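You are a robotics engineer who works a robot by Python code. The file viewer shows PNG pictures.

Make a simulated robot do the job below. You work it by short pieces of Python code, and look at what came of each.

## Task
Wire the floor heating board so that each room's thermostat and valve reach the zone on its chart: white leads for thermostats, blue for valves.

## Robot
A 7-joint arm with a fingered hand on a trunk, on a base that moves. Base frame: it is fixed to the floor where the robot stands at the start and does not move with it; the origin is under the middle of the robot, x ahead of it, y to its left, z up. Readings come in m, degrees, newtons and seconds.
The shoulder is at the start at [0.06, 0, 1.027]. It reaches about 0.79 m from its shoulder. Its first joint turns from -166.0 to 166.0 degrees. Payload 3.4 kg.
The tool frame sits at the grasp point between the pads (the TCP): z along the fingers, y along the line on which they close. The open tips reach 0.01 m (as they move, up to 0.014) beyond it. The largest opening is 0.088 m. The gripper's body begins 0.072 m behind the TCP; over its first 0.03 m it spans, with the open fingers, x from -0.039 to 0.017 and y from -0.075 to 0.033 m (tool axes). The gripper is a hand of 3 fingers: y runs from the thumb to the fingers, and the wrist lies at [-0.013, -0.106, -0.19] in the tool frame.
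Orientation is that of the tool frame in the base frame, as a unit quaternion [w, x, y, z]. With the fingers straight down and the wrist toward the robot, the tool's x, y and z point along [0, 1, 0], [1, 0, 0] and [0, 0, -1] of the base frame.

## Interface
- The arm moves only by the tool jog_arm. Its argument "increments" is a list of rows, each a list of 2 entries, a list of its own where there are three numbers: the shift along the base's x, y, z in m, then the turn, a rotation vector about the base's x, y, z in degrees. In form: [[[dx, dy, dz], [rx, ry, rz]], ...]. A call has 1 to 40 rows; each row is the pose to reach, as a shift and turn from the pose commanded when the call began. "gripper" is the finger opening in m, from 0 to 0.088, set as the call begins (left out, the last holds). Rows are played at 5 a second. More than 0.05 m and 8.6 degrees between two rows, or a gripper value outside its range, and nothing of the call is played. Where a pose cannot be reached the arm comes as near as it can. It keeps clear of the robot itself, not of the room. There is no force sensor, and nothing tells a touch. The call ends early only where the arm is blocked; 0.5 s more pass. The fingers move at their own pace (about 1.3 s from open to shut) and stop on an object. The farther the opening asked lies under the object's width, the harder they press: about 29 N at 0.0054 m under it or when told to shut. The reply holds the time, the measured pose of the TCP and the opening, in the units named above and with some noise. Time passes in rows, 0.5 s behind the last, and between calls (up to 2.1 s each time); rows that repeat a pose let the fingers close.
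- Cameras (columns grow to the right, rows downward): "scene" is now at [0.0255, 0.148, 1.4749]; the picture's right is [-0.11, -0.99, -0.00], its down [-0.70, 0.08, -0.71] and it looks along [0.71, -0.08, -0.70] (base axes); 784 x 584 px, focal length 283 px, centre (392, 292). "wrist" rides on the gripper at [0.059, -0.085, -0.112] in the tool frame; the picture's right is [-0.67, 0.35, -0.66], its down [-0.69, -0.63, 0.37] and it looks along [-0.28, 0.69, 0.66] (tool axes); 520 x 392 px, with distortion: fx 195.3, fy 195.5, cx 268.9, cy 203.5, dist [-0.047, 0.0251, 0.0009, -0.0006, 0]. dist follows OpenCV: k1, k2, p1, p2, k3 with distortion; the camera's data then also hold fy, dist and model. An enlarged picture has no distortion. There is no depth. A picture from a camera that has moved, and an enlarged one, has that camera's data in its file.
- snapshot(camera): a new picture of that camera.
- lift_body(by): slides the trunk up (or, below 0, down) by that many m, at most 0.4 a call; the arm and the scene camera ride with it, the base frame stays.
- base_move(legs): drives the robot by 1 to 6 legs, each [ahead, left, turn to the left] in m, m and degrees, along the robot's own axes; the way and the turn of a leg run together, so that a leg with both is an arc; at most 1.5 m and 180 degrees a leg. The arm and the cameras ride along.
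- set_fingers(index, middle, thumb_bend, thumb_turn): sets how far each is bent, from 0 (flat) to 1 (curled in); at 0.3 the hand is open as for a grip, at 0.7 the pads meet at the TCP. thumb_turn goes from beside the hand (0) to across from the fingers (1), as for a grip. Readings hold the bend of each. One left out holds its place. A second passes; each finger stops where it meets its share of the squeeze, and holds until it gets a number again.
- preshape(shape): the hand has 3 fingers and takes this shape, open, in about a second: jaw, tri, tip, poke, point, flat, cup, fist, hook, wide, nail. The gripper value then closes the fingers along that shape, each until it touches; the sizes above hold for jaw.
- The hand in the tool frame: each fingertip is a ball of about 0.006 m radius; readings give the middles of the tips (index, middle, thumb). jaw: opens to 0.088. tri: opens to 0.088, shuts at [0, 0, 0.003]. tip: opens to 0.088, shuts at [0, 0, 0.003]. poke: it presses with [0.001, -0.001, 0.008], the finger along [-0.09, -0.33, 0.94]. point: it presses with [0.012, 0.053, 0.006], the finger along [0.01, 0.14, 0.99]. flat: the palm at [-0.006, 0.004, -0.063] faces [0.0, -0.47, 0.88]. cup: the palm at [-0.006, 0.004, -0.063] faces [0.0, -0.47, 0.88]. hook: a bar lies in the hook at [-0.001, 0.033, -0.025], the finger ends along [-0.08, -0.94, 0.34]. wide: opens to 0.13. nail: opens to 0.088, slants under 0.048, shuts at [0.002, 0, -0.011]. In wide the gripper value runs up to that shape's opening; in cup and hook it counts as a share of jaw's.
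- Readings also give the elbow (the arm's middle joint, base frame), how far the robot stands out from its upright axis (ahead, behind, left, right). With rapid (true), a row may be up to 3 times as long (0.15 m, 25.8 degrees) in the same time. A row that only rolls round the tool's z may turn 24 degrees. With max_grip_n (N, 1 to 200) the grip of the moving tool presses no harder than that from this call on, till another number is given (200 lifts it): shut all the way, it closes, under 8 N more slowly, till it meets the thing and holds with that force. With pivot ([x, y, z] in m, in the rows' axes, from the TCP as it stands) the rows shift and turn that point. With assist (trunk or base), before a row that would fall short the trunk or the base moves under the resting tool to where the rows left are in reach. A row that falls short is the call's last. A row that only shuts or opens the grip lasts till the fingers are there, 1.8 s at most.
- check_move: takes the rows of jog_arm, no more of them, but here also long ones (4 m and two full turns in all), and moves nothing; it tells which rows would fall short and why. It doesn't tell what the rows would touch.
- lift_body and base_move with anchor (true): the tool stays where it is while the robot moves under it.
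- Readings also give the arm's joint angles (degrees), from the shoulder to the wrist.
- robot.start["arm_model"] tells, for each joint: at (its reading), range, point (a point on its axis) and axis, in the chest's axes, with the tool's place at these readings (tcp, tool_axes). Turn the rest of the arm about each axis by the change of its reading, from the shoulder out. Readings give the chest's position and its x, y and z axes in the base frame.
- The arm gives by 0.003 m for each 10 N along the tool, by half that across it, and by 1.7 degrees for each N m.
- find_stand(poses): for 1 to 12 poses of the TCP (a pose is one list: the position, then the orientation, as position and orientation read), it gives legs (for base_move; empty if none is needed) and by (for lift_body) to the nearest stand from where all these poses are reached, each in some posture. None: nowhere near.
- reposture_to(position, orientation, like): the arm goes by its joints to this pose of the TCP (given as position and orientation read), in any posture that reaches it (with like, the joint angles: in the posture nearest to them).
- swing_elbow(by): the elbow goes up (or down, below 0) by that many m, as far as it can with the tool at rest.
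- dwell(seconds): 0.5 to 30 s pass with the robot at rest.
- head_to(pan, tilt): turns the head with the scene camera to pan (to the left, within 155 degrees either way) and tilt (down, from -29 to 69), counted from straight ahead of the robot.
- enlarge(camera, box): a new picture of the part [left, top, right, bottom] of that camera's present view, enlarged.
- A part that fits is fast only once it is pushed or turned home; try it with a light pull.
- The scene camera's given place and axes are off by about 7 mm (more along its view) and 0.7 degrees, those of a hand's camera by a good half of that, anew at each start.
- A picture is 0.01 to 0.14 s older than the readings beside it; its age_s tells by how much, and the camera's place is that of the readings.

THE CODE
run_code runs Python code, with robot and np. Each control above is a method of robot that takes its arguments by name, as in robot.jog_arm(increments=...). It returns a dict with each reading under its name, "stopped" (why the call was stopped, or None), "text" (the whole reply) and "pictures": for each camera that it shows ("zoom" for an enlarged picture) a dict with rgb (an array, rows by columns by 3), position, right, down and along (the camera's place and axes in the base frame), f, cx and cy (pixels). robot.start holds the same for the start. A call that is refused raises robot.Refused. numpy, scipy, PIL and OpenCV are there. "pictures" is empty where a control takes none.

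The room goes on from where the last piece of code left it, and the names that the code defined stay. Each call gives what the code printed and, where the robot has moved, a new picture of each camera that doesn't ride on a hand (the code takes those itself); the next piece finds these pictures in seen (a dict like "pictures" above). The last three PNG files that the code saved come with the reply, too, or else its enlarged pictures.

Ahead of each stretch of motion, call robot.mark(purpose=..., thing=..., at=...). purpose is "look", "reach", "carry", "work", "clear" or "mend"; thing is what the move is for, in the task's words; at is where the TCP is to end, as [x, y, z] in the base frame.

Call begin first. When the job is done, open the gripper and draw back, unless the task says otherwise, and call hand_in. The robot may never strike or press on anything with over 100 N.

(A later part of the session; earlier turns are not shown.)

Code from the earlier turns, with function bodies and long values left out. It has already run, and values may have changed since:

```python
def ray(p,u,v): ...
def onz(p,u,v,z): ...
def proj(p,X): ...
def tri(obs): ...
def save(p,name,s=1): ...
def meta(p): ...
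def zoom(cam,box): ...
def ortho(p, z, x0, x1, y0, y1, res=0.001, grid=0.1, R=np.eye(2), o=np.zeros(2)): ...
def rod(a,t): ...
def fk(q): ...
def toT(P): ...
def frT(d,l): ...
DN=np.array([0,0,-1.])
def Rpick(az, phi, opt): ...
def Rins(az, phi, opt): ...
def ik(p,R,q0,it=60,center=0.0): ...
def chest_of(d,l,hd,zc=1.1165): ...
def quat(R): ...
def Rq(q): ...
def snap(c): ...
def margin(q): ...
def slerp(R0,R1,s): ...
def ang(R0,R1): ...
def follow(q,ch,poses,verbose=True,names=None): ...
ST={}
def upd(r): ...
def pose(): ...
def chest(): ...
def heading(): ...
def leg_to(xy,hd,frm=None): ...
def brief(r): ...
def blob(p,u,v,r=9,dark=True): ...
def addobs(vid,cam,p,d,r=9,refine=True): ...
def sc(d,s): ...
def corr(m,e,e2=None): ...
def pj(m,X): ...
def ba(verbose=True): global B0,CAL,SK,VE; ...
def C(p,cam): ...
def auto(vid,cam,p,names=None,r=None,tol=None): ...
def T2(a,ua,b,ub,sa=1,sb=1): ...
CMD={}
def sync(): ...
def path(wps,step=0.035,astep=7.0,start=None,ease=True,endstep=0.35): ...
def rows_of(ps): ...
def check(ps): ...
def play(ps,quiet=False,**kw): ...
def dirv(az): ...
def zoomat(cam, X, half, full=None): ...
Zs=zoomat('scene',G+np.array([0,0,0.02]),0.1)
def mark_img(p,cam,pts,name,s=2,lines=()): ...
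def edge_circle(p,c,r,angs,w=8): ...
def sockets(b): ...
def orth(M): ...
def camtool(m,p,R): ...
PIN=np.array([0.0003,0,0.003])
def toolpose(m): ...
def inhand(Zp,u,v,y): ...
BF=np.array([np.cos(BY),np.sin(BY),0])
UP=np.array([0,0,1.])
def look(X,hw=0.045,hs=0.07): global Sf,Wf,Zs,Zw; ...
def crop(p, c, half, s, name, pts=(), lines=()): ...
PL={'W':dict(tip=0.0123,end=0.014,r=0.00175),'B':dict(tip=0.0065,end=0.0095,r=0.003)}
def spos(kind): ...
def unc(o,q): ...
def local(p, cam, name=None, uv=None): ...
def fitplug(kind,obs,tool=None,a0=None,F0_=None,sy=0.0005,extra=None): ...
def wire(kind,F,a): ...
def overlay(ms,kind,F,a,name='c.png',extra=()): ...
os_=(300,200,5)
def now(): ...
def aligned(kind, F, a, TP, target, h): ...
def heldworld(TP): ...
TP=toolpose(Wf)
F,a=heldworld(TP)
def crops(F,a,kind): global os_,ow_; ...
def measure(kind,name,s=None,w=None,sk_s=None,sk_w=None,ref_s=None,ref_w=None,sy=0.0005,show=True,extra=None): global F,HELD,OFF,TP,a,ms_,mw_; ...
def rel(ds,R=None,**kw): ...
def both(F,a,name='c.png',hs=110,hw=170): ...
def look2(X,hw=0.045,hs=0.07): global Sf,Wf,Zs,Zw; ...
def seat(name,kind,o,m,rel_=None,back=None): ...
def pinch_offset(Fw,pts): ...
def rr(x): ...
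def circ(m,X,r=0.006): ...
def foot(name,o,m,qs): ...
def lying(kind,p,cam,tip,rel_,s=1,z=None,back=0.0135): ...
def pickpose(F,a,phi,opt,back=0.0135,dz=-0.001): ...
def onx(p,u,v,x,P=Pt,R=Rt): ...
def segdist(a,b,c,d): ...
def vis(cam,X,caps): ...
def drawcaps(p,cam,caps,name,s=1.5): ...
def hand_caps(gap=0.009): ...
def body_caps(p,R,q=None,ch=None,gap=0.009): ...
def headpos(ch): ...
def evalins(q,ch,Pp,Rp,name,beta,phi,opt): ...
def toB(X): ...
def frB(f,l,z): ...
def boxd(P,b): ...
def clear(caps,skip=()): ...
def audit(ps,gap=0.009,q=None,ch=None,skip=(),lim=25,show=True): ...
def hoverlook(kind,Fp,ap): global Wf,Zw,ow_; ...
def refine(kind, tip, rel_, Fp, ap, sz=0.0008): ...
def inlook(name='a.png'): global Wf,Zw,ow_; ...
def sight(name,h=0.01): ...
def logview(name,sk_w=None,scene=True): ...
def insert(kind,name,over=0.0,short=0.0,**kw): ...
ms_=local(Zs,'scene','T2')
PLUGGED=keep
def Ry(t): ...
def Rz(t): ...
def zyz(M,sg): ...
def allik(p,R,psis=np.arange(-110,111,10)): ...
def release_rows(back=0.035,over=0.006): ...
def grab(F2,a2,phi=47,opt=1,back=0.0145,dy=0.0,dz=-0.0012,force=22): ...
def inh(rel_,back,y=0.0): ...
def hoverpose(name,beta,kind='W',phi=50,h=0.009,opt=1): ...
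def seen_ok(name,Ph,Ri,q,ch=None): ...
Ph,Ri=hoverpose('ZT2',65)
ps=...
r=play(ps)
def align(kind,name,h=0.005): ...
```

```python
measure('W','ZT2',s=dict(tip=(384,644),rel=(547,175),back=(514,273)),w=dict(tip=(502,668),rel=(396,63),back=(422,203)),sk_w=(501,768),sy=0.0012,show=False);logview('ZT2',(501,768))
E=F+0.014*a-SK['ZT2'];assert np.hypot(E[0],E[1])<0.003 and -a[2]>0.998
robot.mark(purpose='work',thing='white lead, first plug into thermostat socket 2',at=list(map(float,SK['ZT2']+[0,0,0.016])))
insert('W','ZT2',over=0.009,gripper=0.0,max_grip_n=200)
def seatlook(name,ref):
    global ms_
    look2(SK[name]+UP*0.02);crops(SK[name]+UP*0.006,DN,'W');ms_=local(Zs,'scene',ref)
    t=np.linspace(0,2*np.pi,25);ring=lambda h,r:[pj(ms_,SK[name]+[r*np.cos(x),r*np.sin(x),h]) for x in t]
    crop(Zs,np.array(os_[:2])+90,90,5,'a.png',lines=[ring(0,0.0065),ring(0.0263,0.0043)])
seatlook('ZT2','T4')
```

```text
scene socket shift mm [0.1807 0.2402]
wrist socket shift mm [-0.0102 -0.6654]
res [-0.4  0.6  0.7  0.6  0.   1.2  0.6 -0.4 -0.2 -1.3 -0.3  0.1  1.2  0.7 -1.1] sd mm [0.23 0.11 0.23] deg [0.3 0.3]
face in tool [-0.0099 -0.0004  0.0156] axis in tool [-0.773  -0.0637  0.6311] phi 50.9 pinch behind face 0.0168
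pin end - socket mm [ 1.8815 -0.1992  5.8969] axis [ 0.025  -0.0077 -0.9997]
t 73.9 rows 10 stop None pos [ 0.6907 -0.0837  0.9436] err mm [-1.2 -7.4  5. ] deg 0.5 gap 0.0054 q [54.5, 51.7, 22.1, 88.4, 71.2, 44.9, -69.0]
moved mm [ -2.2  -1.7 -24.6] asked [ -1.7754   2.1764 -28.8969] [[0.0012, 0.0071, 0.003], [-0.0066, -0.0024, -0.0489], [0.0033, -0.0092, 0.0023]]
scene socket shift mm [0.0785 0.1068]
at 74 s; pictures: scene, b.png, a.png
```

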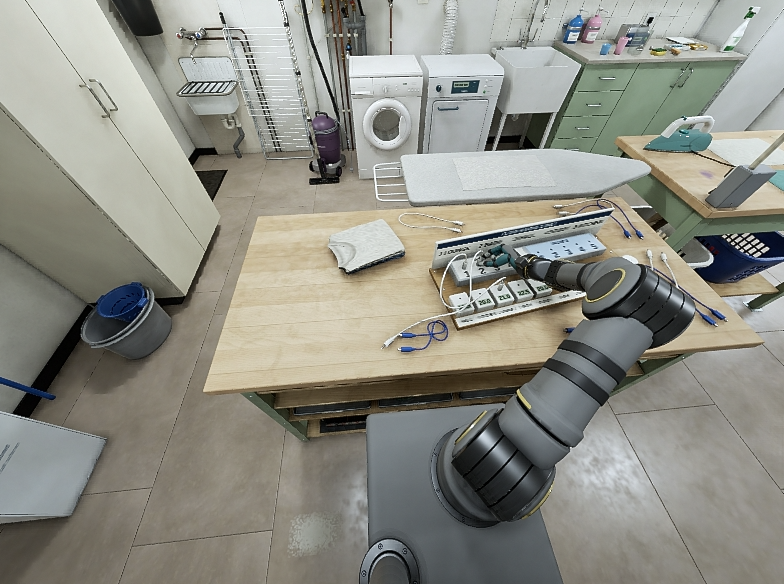

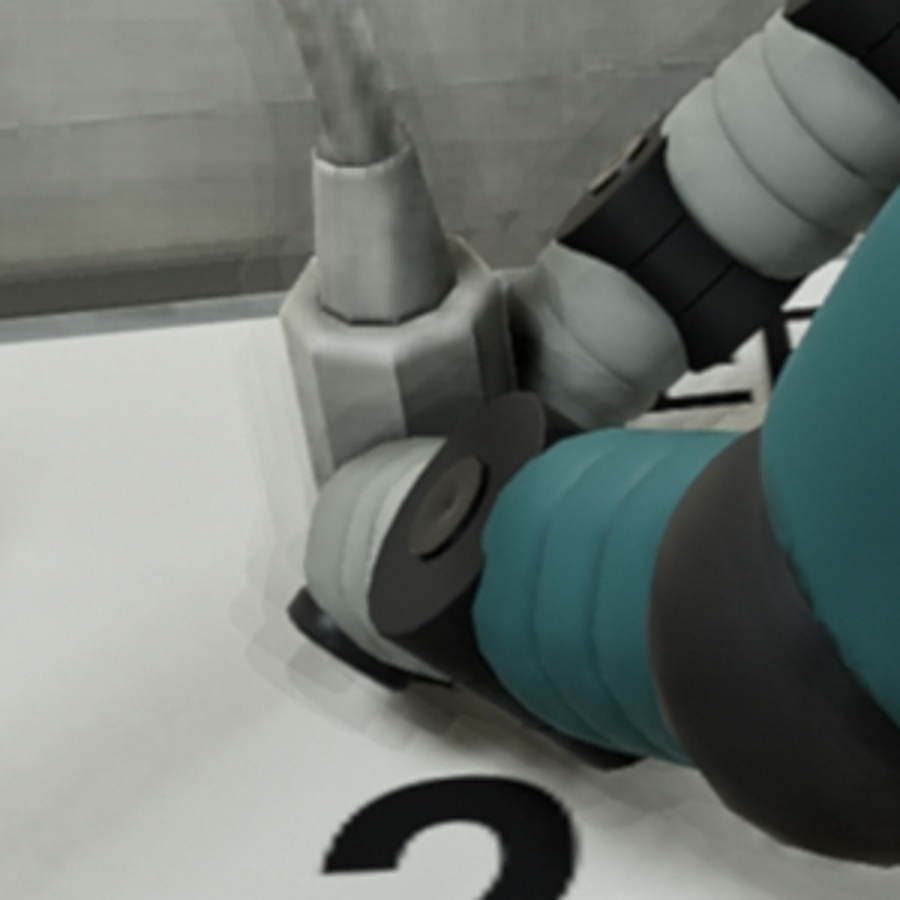

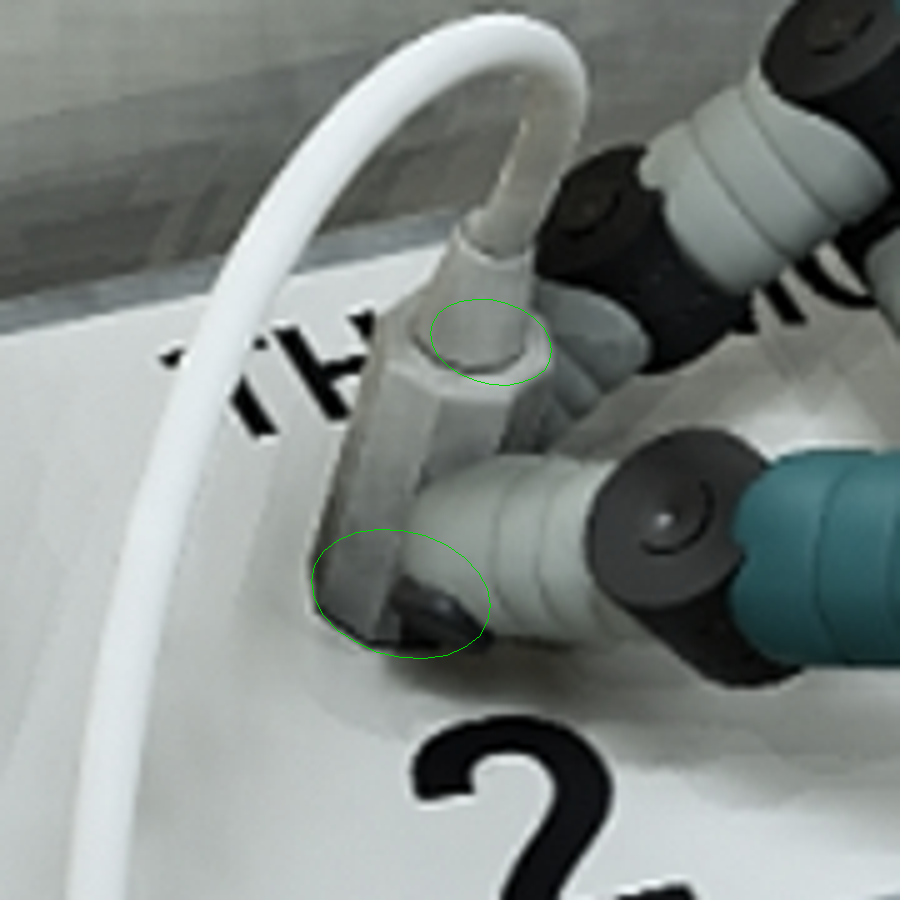

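```python
def to_shoulder(name,gap=0.02):
    p,R=now0();zh=R[:,2]*[1,1,0];zh/=np.linalg.norm(zh)
def rise(name,lat,over,gap=0.02,h=0.036):
    # from the pushing pose to the pinch at the strain relief; lat = lateral push given during overtravel
    zh=CMD['R'][:,2]*[1,1,0];zh/=np.linalg.norm(zh)
    up_=over+h-0.016
    r=rel([UP*over*0.6-zh*lat*0.6,UP*(over+0.002)-zh*lat,UP*(over+(up_-over)*0.6)-zh*(lat-0.001),UP*up_-zh*(lat-0.0015)],gripper=gap)
    print('pinch - socket mm',(pose()[0]+pose()[1]@PIN-SK[name])*1000)
robot.mark(purpose='clear',thing='white lead, plug in thermostat socket 2',at=list(map(float,SK['ZT2']+[0,0,0.037])))
rise('ZT2',0.002,0.009);seatlook('ZT2','T4')
```

```text
t 75.2 rows 4 stop None pos [ 0.6911 -0.078   0.9652] err mm [-0.8 -1.2 -2.4] deg 0.3 gap 0.0201 q [54.3, 47.7, 22.2, 90.1, 70.4, 45.2, -65.8]
pinch - socket mm [ 0.0349  0.9404 34.5289]
scene socket shift mm [0.1257 0.2297]
at 75 s; pictures: scene, b.png, a.png
```

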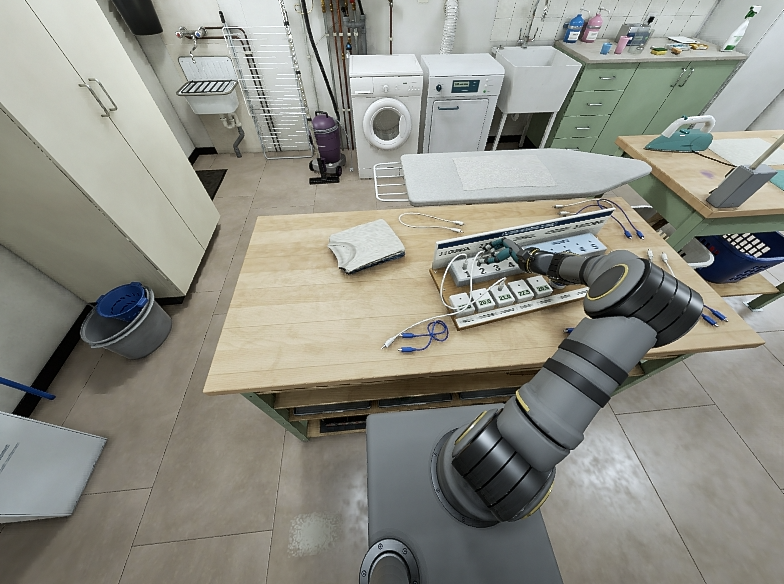

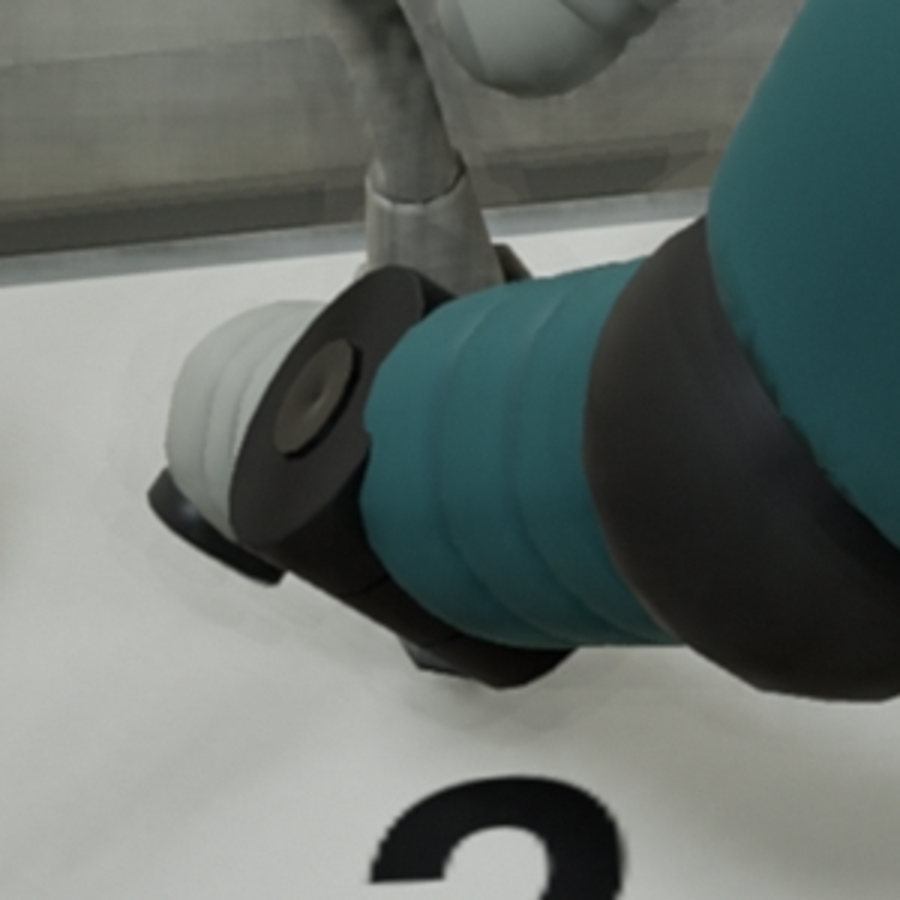

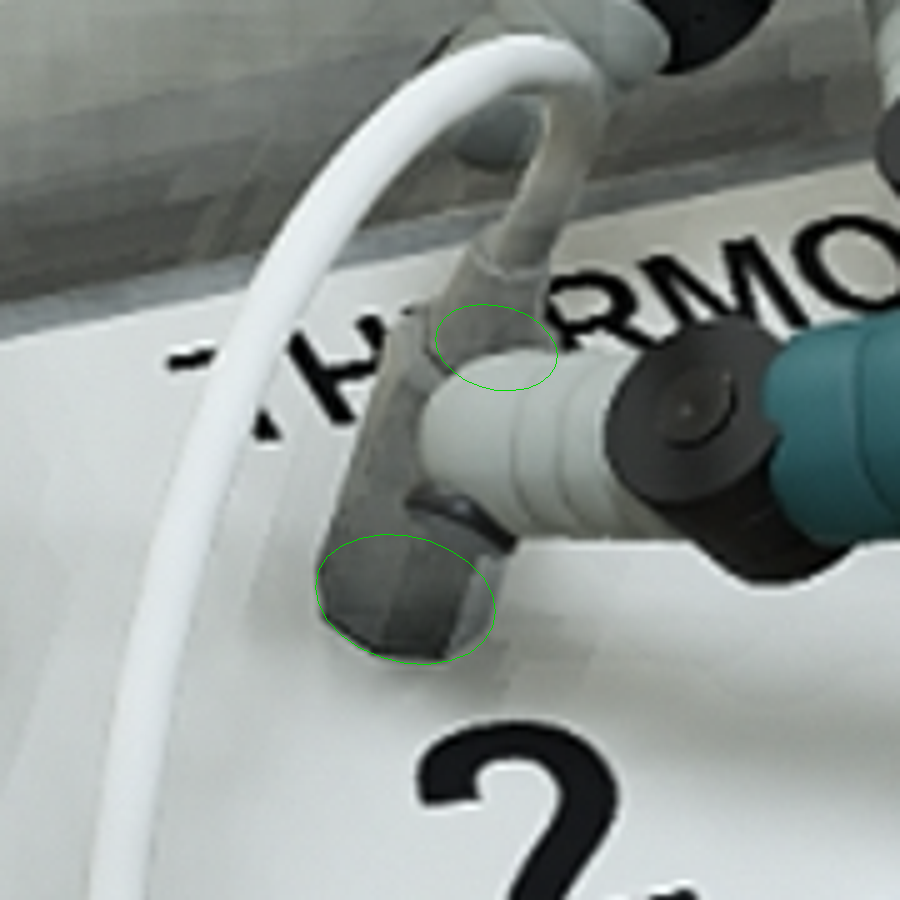

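```python
foot('ZT2',os_,ms_,[(322,617),(378,655),(443,659),(489,629)])
Zq=zoomat('scene',SK['ZT1']*0.5+SK['ZT2']*0.5+UP*0.01,0.07);mq=local(Zq,'scene','ZT3')
t=np.linspace(0,2*np.pi,25)
def rings(m,names): return [[pj(m,SK[n]+[0.0065*np.cos(x),0.0065*np.sin(x),0]) for x in t] for n in names]
oq=crop(Zq,pj(mq,SK['ZT1']*0.5+SK['ZT2']*0.5+UP*0.01),100,5,'b.png',pts=[pj(mq,SK['ZT1']),pj(mq,SK['ZT2'])])[0]
ZK=zoom('scene',[365,295,465,370]);save(ZK,'a.png',1.5)
```

```text
ZT2 foot mm 0.10 [ 0.6 -0.3 -0.3 -0.   0.5  0.5  0.4  0.3]
scene socket not found
at 75 s; pictures: b.png, a.png
```

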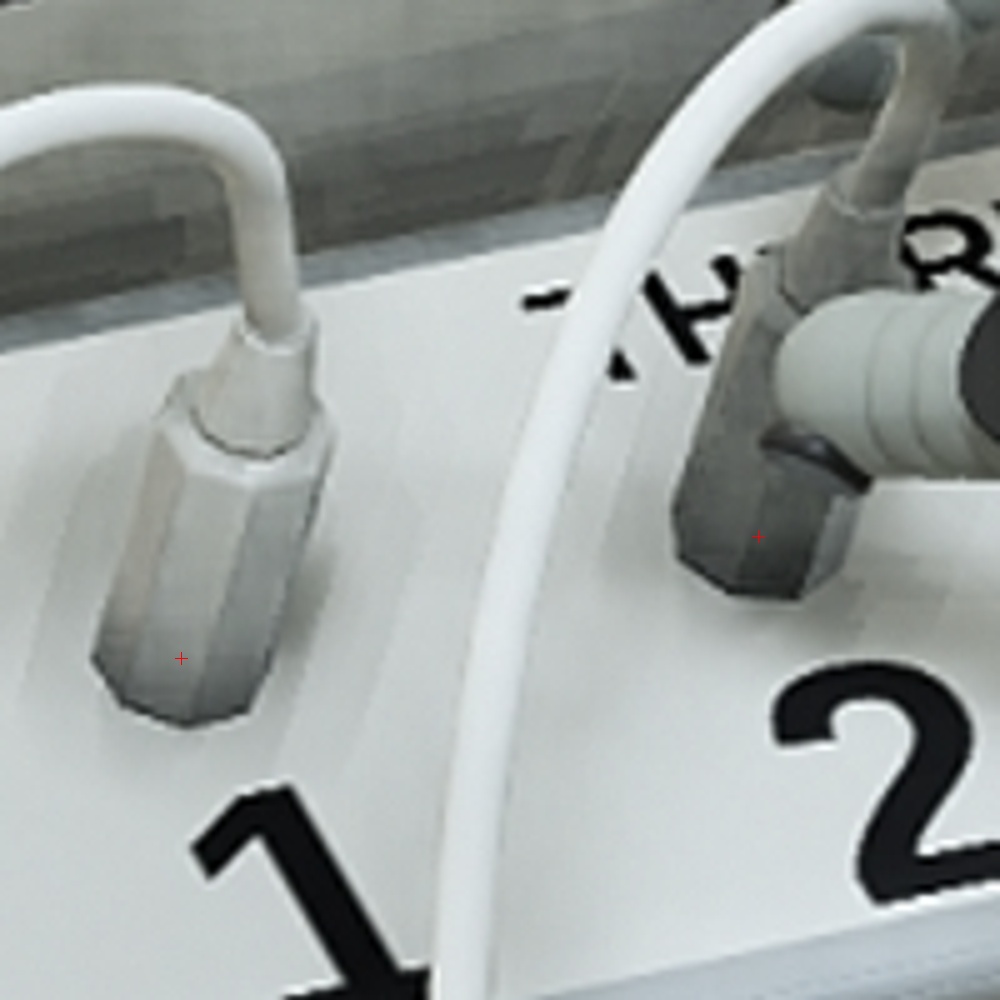

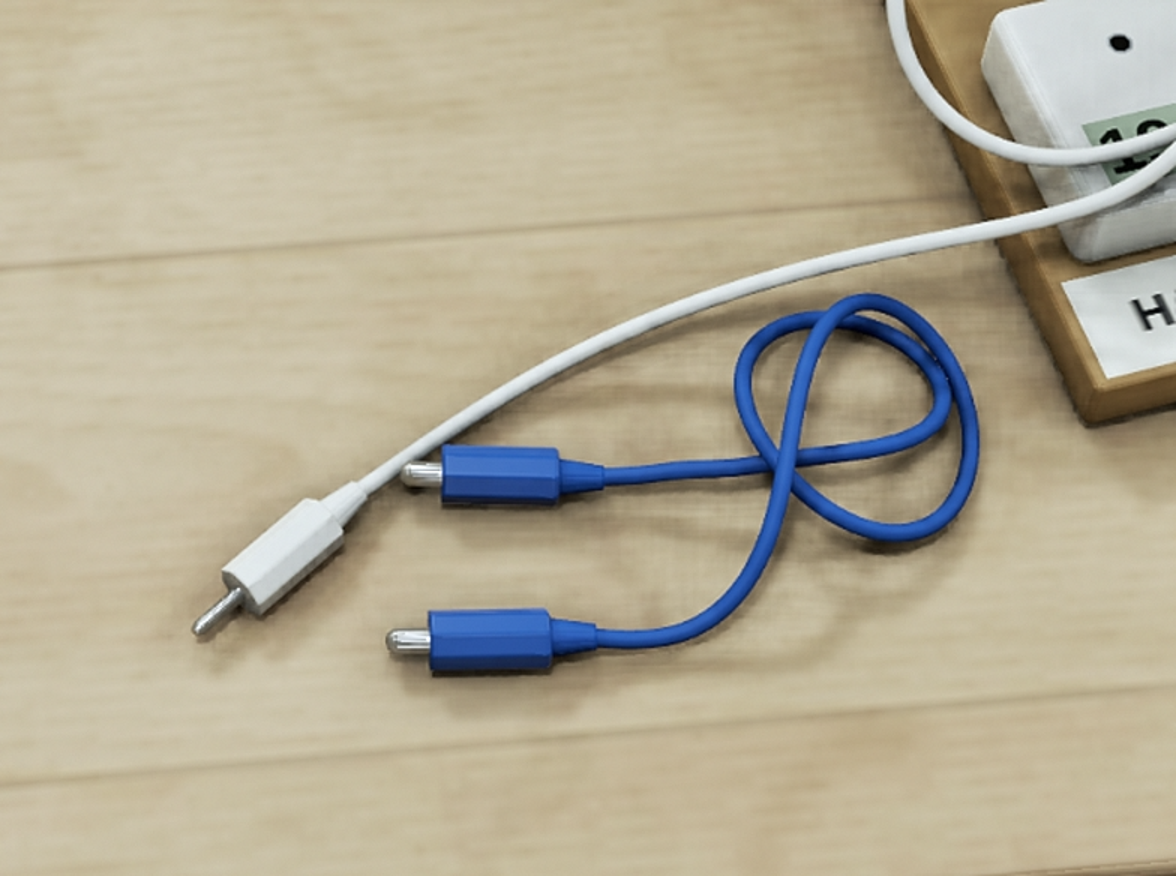

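```python
PLUGGED['ZT2']='W'
Fp,ap,az=lying('W',ZK,'scene',(202,627),(360,489),1.5)
def pickpose(F,a,phi,opt,back=0.0145,dz=-0.001,roll=2.5):
    az=np.degrees(np.arctan2(a[1],a[0]));R=Rpick(az,phi,opt)
    ax=np.cross(R[:,1],UP);R=rod(ax/np.linalg.norm(ax),np.radians(roll))@R
    return F-back*a+UP*dz-R@PIN,R
def go(ps,**kw):
    t=check(ps)
    if 'every row' not in t: print(t);raise RuntimeError('out of reach')
    return play(ps,**kw)
Pp,Rp=pickpose(Fp,ap,47,1);hov=Pp+UP*0.03;p0,R0=CMD['p'].copy(),CMD['R'].copy();z=R0[:,2]
ps=path([(p0-z*0.022,R0),(p0-z*0.03+UP*0.04-BF*0.01,slerp(R0,Rp,0.08)),(frB(-0.1,-0.02,1.07),slerp(R0,Rp,0.35)),(np.array([0.46,0.11,1.02]),slerp(R0,Rp,0.82)),(hov,Rp)],step=0.04,astep=8)
Q=audit(ps+[(Pp,Rp)],0.024);print(check(ps));print(np.round(Q[::3]))
```

```text
len 0.0480 (model 0.0483) az 145.0 face [0.4055 0.1464 0.886 ] table [ 0.0734 -0.4237]
rows 22 end q [-14.  55.  -2.  81.  13. 100. 134.] err 0.0000 margin 13 max dq 16 min|q6| 39 {'sign': (24.3, 'finger', 0), 'table': (-1.3, 'tip', 21), 'plugZT2': (16.6, 'tip', 0)}
every row is in reach
fingertips at the last pose, as now bent (base frame): [[0.408, 0.123, 0.915], [0.441, 0.125, 0.952], [0.427, 0.149, 0.913]]
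[[ 56.  46.  21.  89.  69.  48. -63.]
 [ 46.  24.  12.  99.  54.  40. -28.]
 [ 32.   8.   2. 107.  22.  42.  18.]
 [ 22.   3.   4. 109.  -6.  56.  61.]
 [  9.  11.  11. 102. -14.  78.  96.]
 [ -3.  26.  11.  90.  -7.  97. 120.]
 [-10.  42.   4.  84.   5. 102. 133.]
 [-14.  55.  -2.  81.  13. 100. 134.]]
at 75 s; pictures: scene
```

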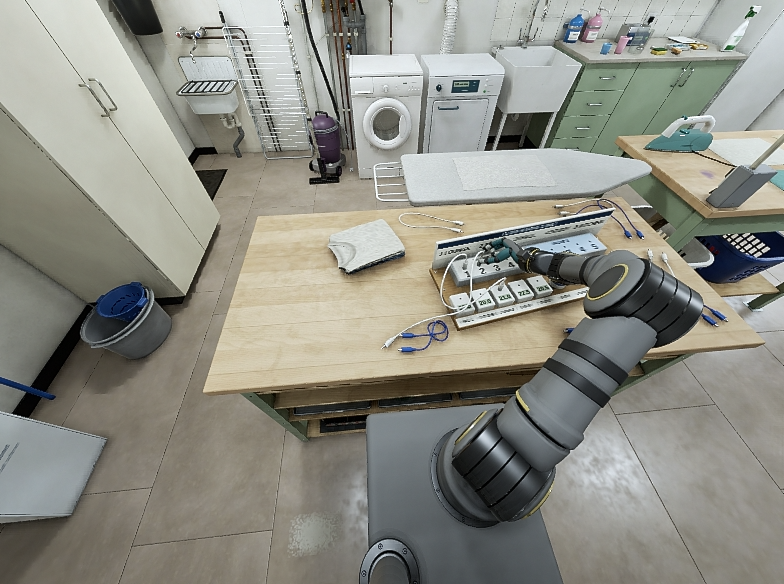

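```python
robot.mark(purpose='reach',thing='white lead for the BATH thermostat, second plug',at=list(map(float,Pp)))
r=play(ps,gripper=0.024);hoverlook('W',Fp,ap)
```

```text
t 80.7 rows 21 stop None pos [0.4202 0.1357 0.9182] err mm [ 1.3 -1.4  0.8] deg 0.4 gap 0.0229 q [-4.6, 50.9, 11.0, 82.2, 6.0, 101.5, 140.2]
at 81 s; pictures: scene, a.png
```

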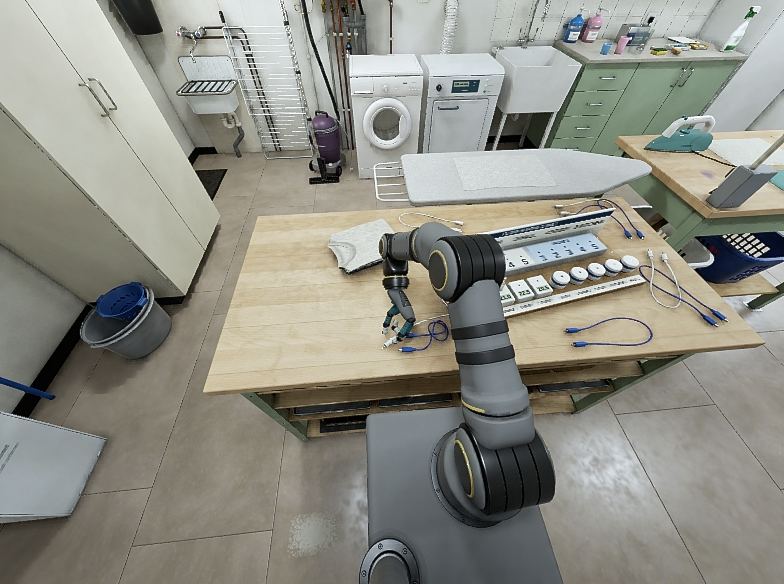

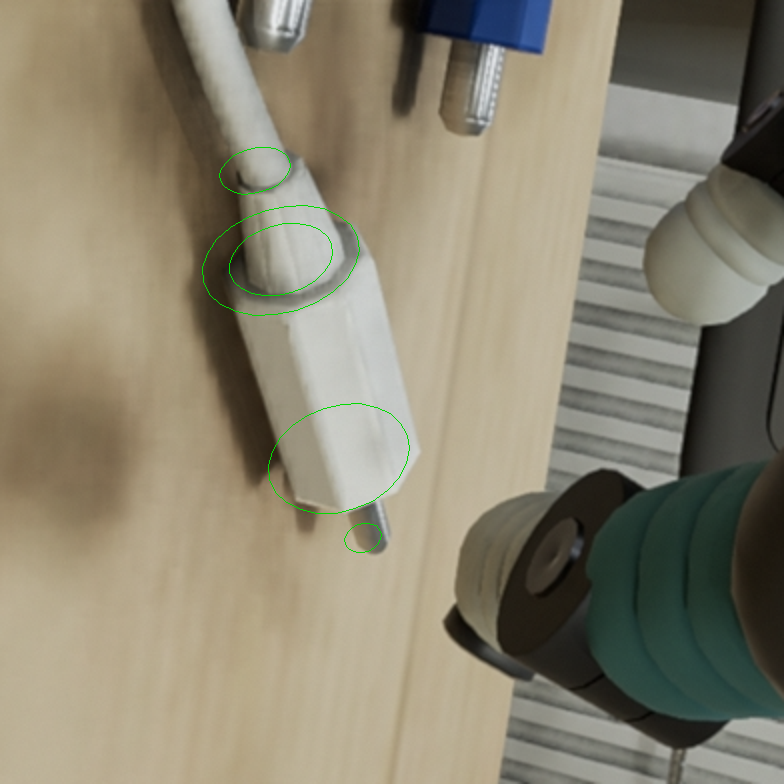

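```python
F2,a2=refine('W',(373,538),(269,169),Fp,ap)
grab(F2,a2,dz=-0.002)
Ph,Ri=hoverpose('T4',70,phi=49)
p0,R0=now()
ps=path([(p0+UP*0.04,R0),(frB(-0.16,0.10,1.04),slerp(R0,Ri,0.45)),(frB(-0.11,-0.06,1.055),slerp(R0,Ri,0.85)),(Ph+UP*0.04,Ri),(Ph,Ri)],step=0.035,astep=7.5)
Q=audit(ps);t=check(ps);print(t);seen_ok('T4',Ph,Ri,Q[-1]);print(np.round(Q[::3]))
```

```text
shift mm [-0.6292 -0.2421  0.7209] daz -0.3 res [-0.2 -0.1 -0.   0.1 -0.5 -0.2  0.9 -0.2]
t 82.1 rows 4 stop None pos [0.4199 0.1351 0.889 ] err mm [ 1.6 -1.7  1.9] deg 0.3 gap 0.0232 q [-5.2, 55.5, 10.1, 80.5, 5.9, 99.0, 140.0]
t 83.4 rows 3 stop None pos [0.4186 0.1345 0.8893] err mm [ 0.3 -2.3  2.2] deg 0.7 gap 0.0023 q [-5.3, 55.5, 10.1, 80.4, 5.8, 99.4, 140.1]
[[0.0, 0.0121, 0.0048], [-0.0077, -0.0032, -0.0395], [-0.0024, -0.0112, 0.0028]]
rows 24 end q [ 44.  51. -11.  79.  73.  74. -63.] err 0.0000 margin 12 max dq 18 min|q6| 45 {'table': (18.3, 'tip', 0)}
every row is in reach
fingertips at the last pose, as now bent (base frame): [[0.652, -0.184, 0.957], [0.641, -0.224, 0.981], [0.63, -0.189, 0.957]]
vis [(np.float64(15.7), 'tip'), (np.float64(9.2), 'tip'), (np.float64(14.6), 'finger')]
[[ -7.  52.   7.  82.   8. 101. 139.]
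 [-13.  35.   1.  92.   4.  97. 127.]
 [-11.  17.  -3. 105.  -5.  86. 109.]
 [ -5.   3.  -8. 115. -10.  70.  86.]
 [  1.  -3. -15. 120.  -3.  53.  57.]
 [  8.   3. -25. 116.  27.  45.   9.]
 [ 23.  19. -25. 103.  59.  59. -35.]
 [ 42.  46. -15.  79.  73.  77. -59.]]
at 83 s; pictures: scene, a.png
```

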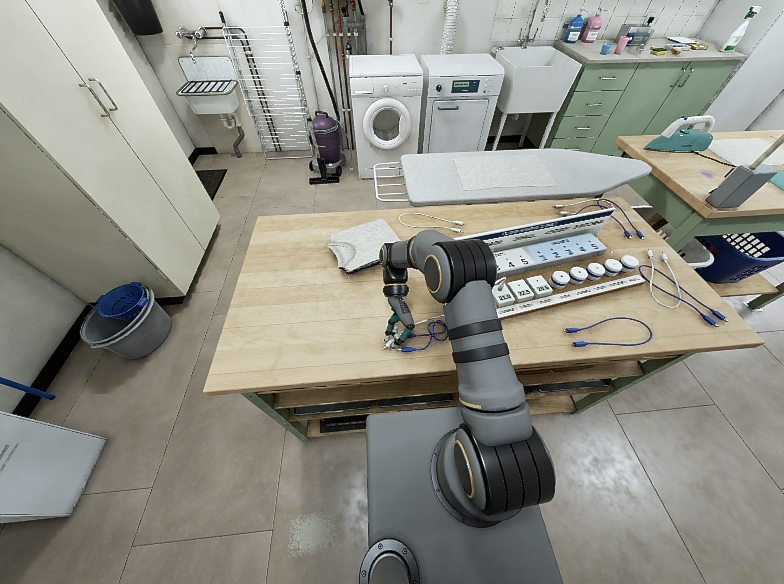

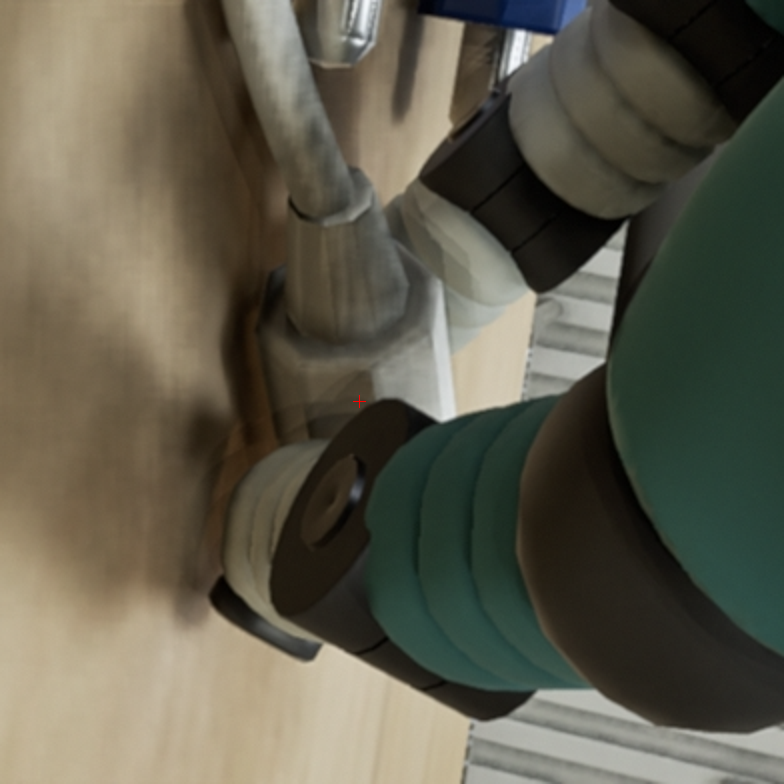

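```python
ps=[(p+UP*0.002*min(1,i/3),R) for i,(p,R) in enumerate(ps)]
robot.mark(purpose='carry',thing='white lead, second plug to the BATH thermostat',at=list(map(float,Ph)))
r=play(ps);print(r['fingertips']);sight('T4')
```

```text
t 89.5 rows 24 stop None pos [ 0.6407 -0.1889  0.9612] err mm [ 0.3  1.9 -3.5] deg 0.4 gap 0.0029 q [50.5, 50.3, -1.5, 78.9, 66.8, 69.7, -62.1]
[[0.0012, 0.0087, 0.0049], [-0.0068, -0.0017, -0.0502], [0.0029, -0.0109, 0.0028]]
at 91 s; pictures: scene, a.png, b.png, c.png
```

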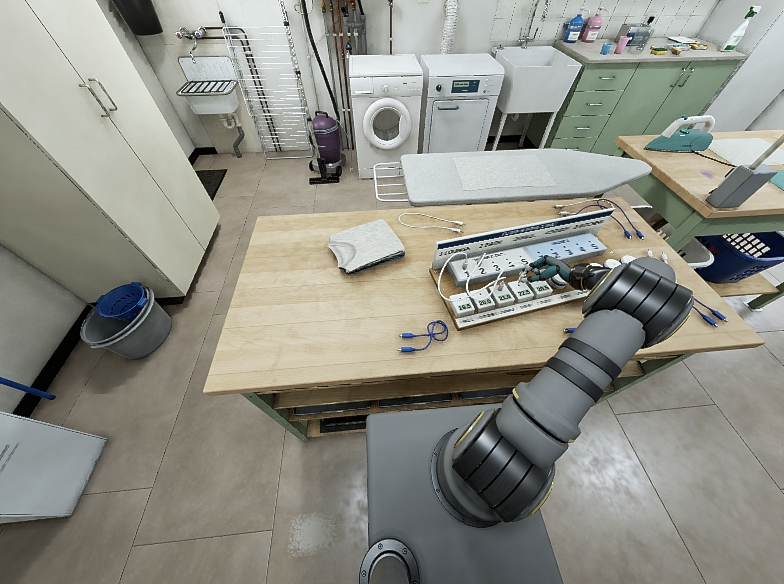

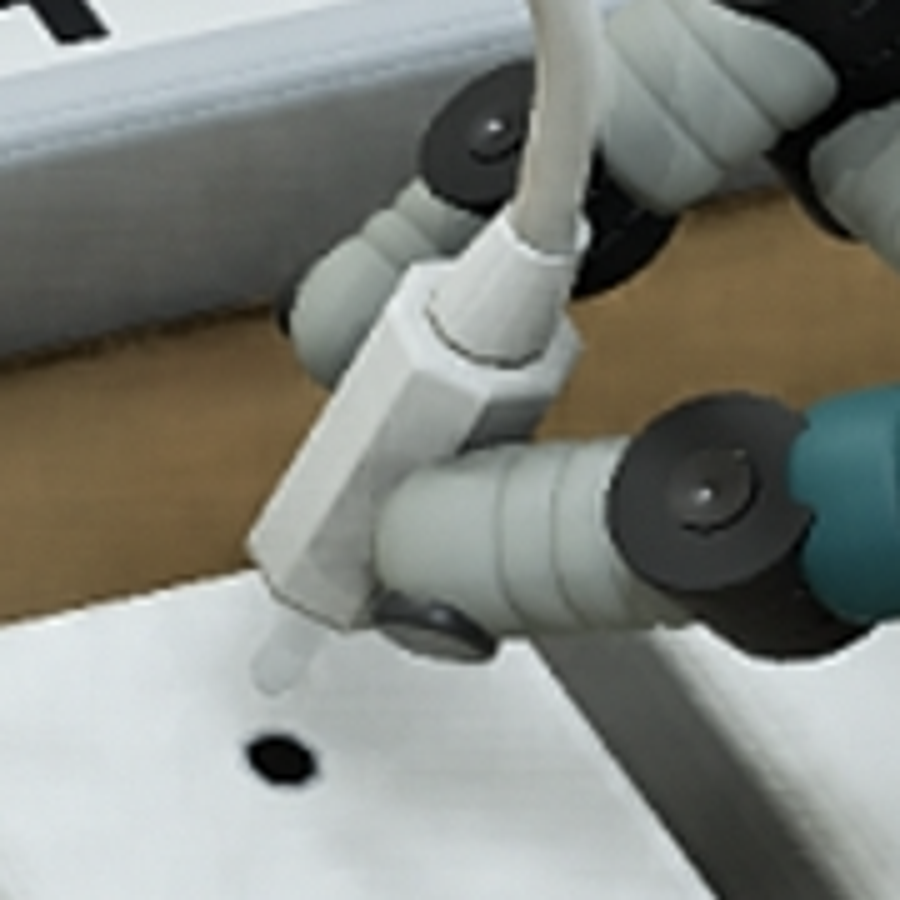

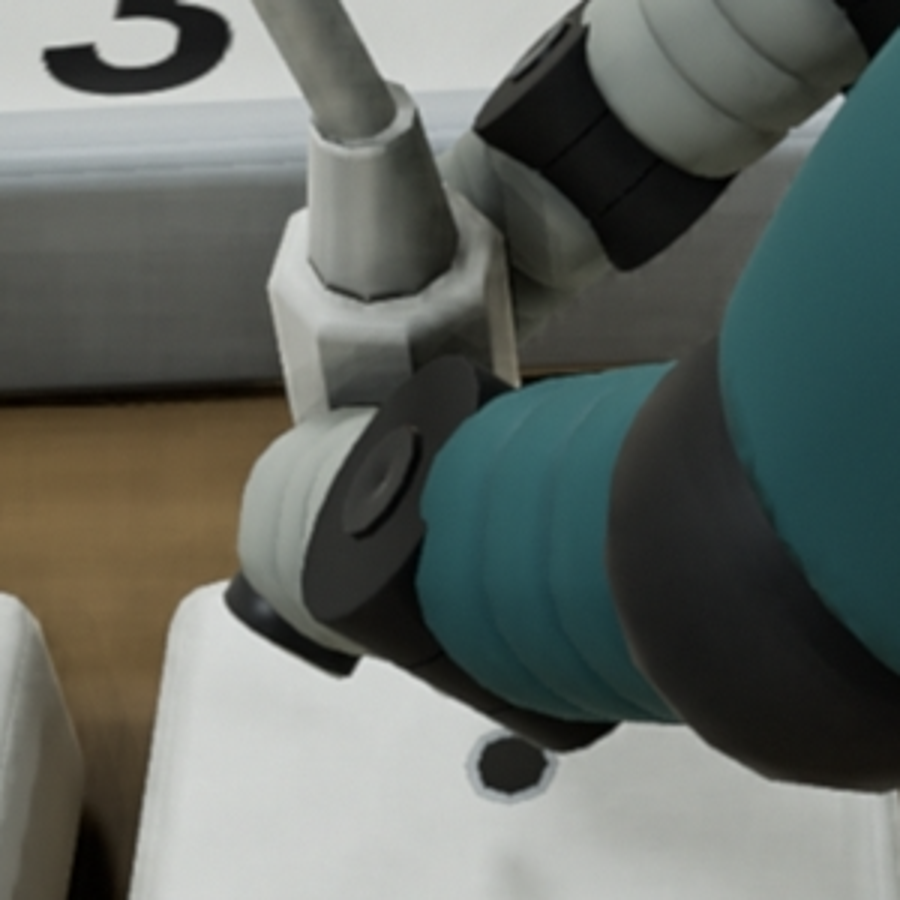

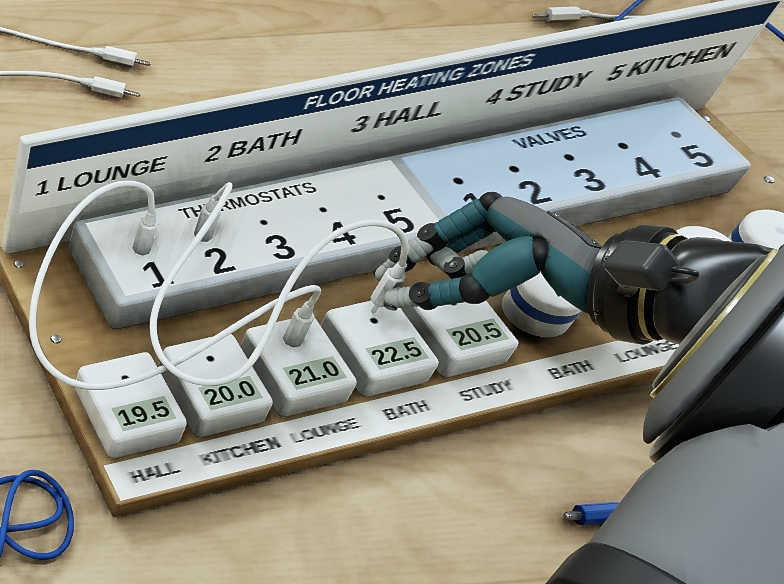

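```python
measure('W','T4',s=dict(tip=(275,672),rel=(548,232),back=(497,320)),w=dict(rel=(363,118),back=(384,250)),sk_w=(512,765),sy=0.0012);logview('T4',(512,765))
```

```text
scene socket shift mm [0.106  0.0562]
wrist socket shift mm [ 0.5037 -1.2165]
res [ 0.1 -0.   1.  -1.8 -1.   0.  -0.4  0.6  0.1  0.7  0.5  0.4  0.4] sd mm [0.28 0.15 0.24] deg [0.4 0.3]
face in tool [-0.0102 -0.0001  0.0135] axis in tool [-0.7434  0.0217  0.6685] phi 48.0 pinch behind face 0.0156
pin end - socket mm [0.3603 3.3716 6.8863] axis [ 0.024   0.0191 -0.9995]
at 91 s; pictures: c.png
```

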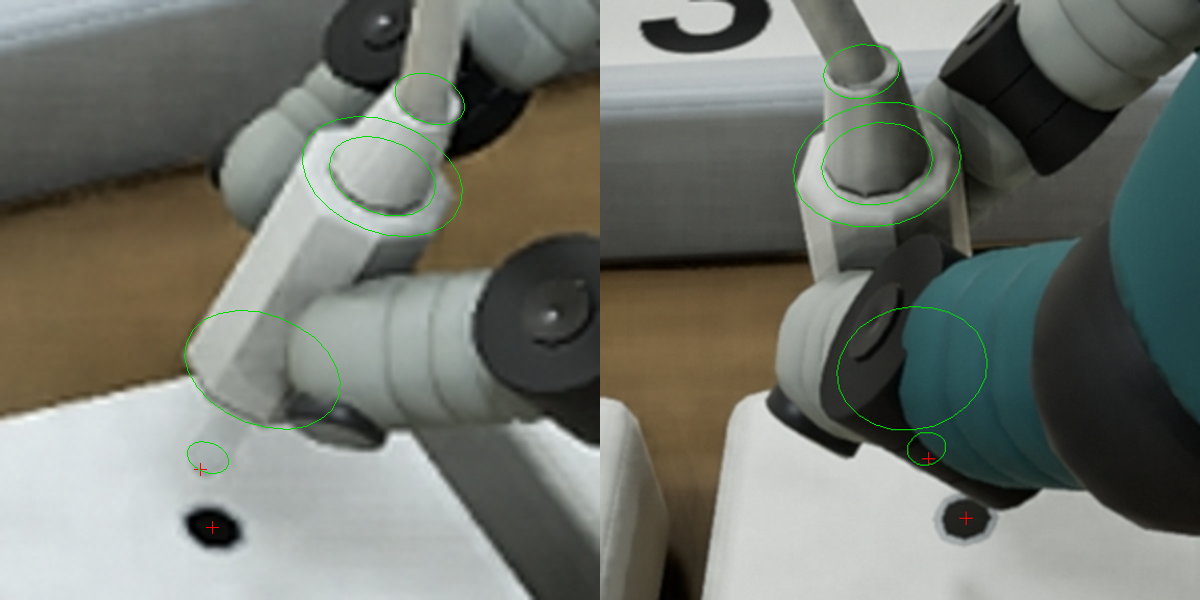

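```python
def insert(kind,name,over=0.009,lat=0.22):
    E=F+PL[kind]['end']*a-SK[name];h=E[2];L=PL[kind]['end'];d=-E*[1,1,0]
    zh=CMD['R'][:,2]*[1,1,0];zh/=np.linalg.norm(zh)
    dep=0.006 if kind=='W' else 0.005
    ds=[d*0.75-UP*min(0.002,h*0.3),d-UP*max(h-0.002,0.002),d-UP*(h+0.001),d-UP*(h+dep)]
    pb=np.array(ST['position']);r=rel(ds,gripper=0.0,max_grip_n=200);mv=np.array(r['position'])-pb;print('entered: moved',mv*1000,'asked',ds[-1]*1000)
    if mv[2]-ds[-1][2]>0.0028: print('RESISTED');return False
    ds=([-UP*(L-dep)*0.5] if kind=='W' else [])+[-UP*(L-dep)]+[-UP*(L-dep+over*k)+zh*lat*over*k for k in (0.4,0.75,1.0,1.0)]
    pb=np.array(ST['position']);r=rel(ds);print('pushed: moved',(np.array(r['position'])-pb)*1000,'asked',ds[-1]*1000,r['fingertips']);return True
robot.mark(purpose='work',thing='white lead, second plug into the BATH thermostat',at=list(map(float,SK['T4']+[0,0,0.016])))
insert('W','T4');seatlook('T4','ZT4')
```

```text
t 92.4 rows 4 stop None pos [ 0.6408 -0.1917  0.9531] err mm [0.8 2.5 1.3] deg 0.7 gap 0.0018 q [51.1, 52.2, -1.4, 77.8, 67.1, 69.8, -63.2]
entered: moved [ 0.1 -2.8 -8.1] asked [ -0.3603  -3.3716 -12.8863]
RESISTED
scene socket shift mm [0.024  0.0588]
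at 93 s; pictures: scene, b.png, a.png
```

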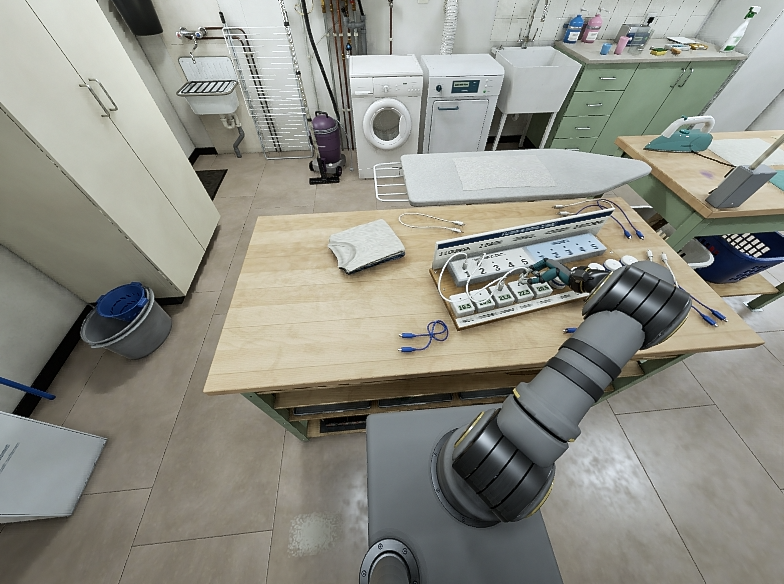

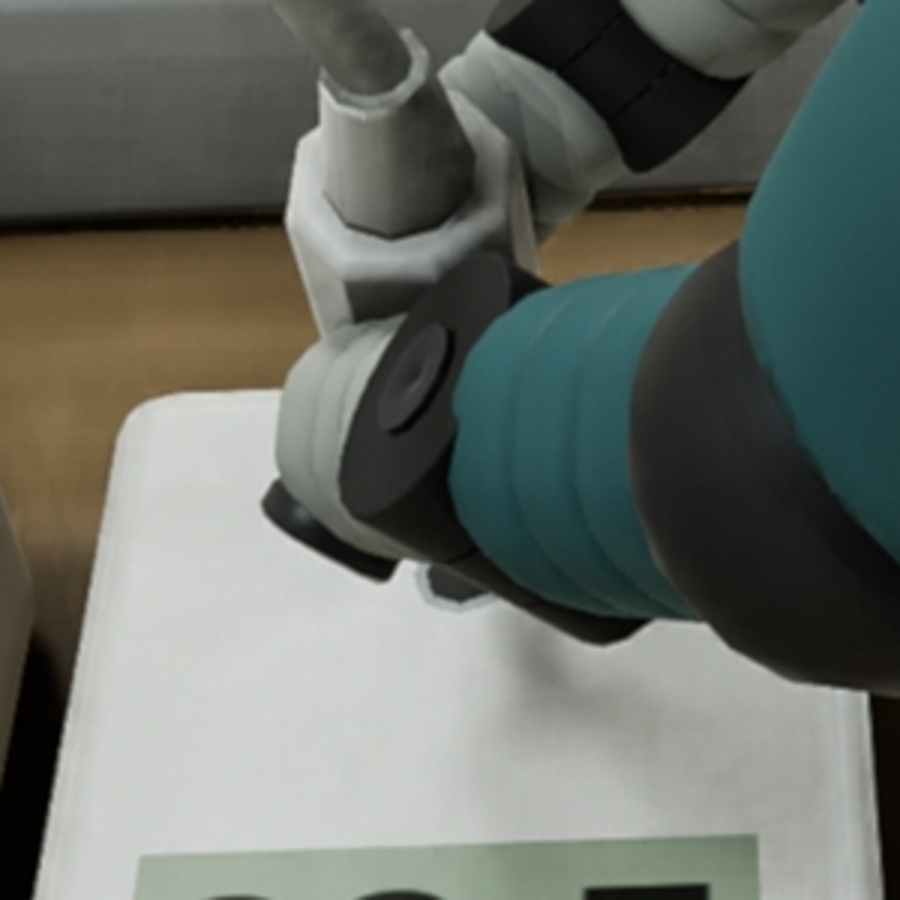

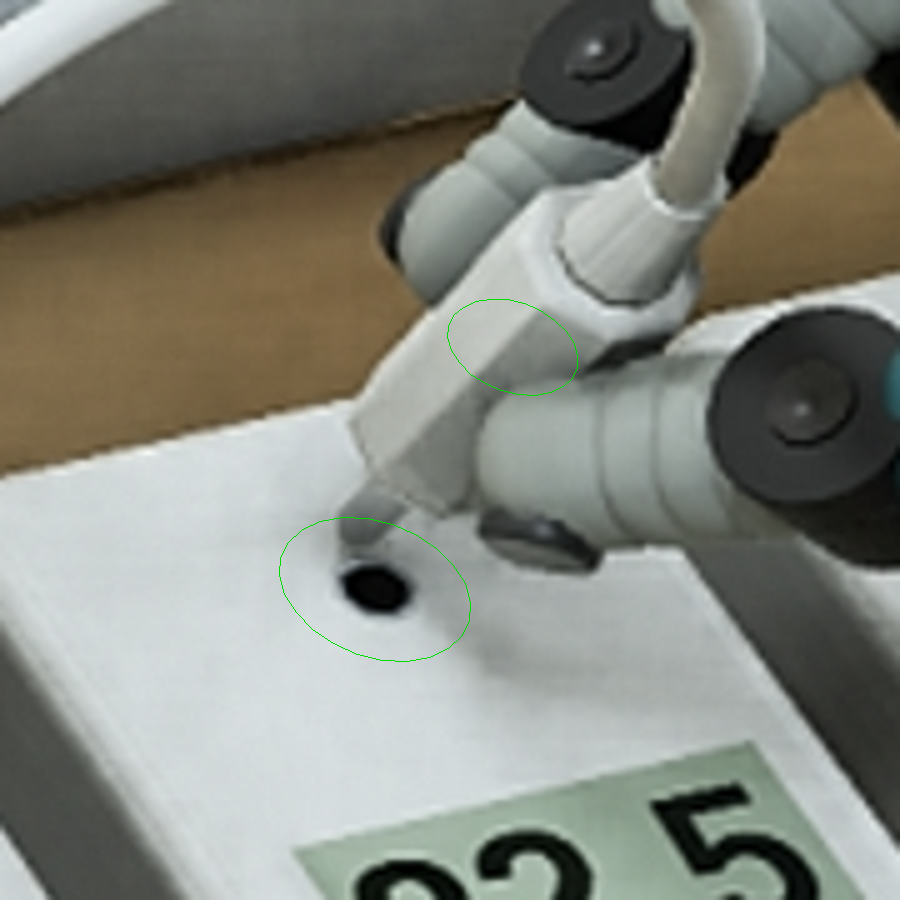

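```python
robot.mark(purpose='mend',thing='white lead, second plug: lift and re-aim at the BATH thermostat',at=list(map(float,SK['T4']+[0,0,0.037])))
r=rel([UP*0.005,UP*0.009,UP*0.011]);print(r['fingertips'])
look2(SK['T4']+UP*0.02);crops(SK['T4']+UP*0.02,DN,'W')
```

```text
t 93.8 rows 3 stop None pos [ 0.6402 -0.1924  0.9606] err mm [ 0.2  1.8 -2.2] deg 0.3 gap 0.0027 q [51.0, 51.0, -1.6, 78.0, 66.6, 70.1, -62.1]
[[-0.0004, 0.0096, 0.0049], [-0.0068, -0.0017, -0.0502], [0.0037, -0.0088, 0.0021]]
at 94 s; pictures: scene, a.png, b.png
```

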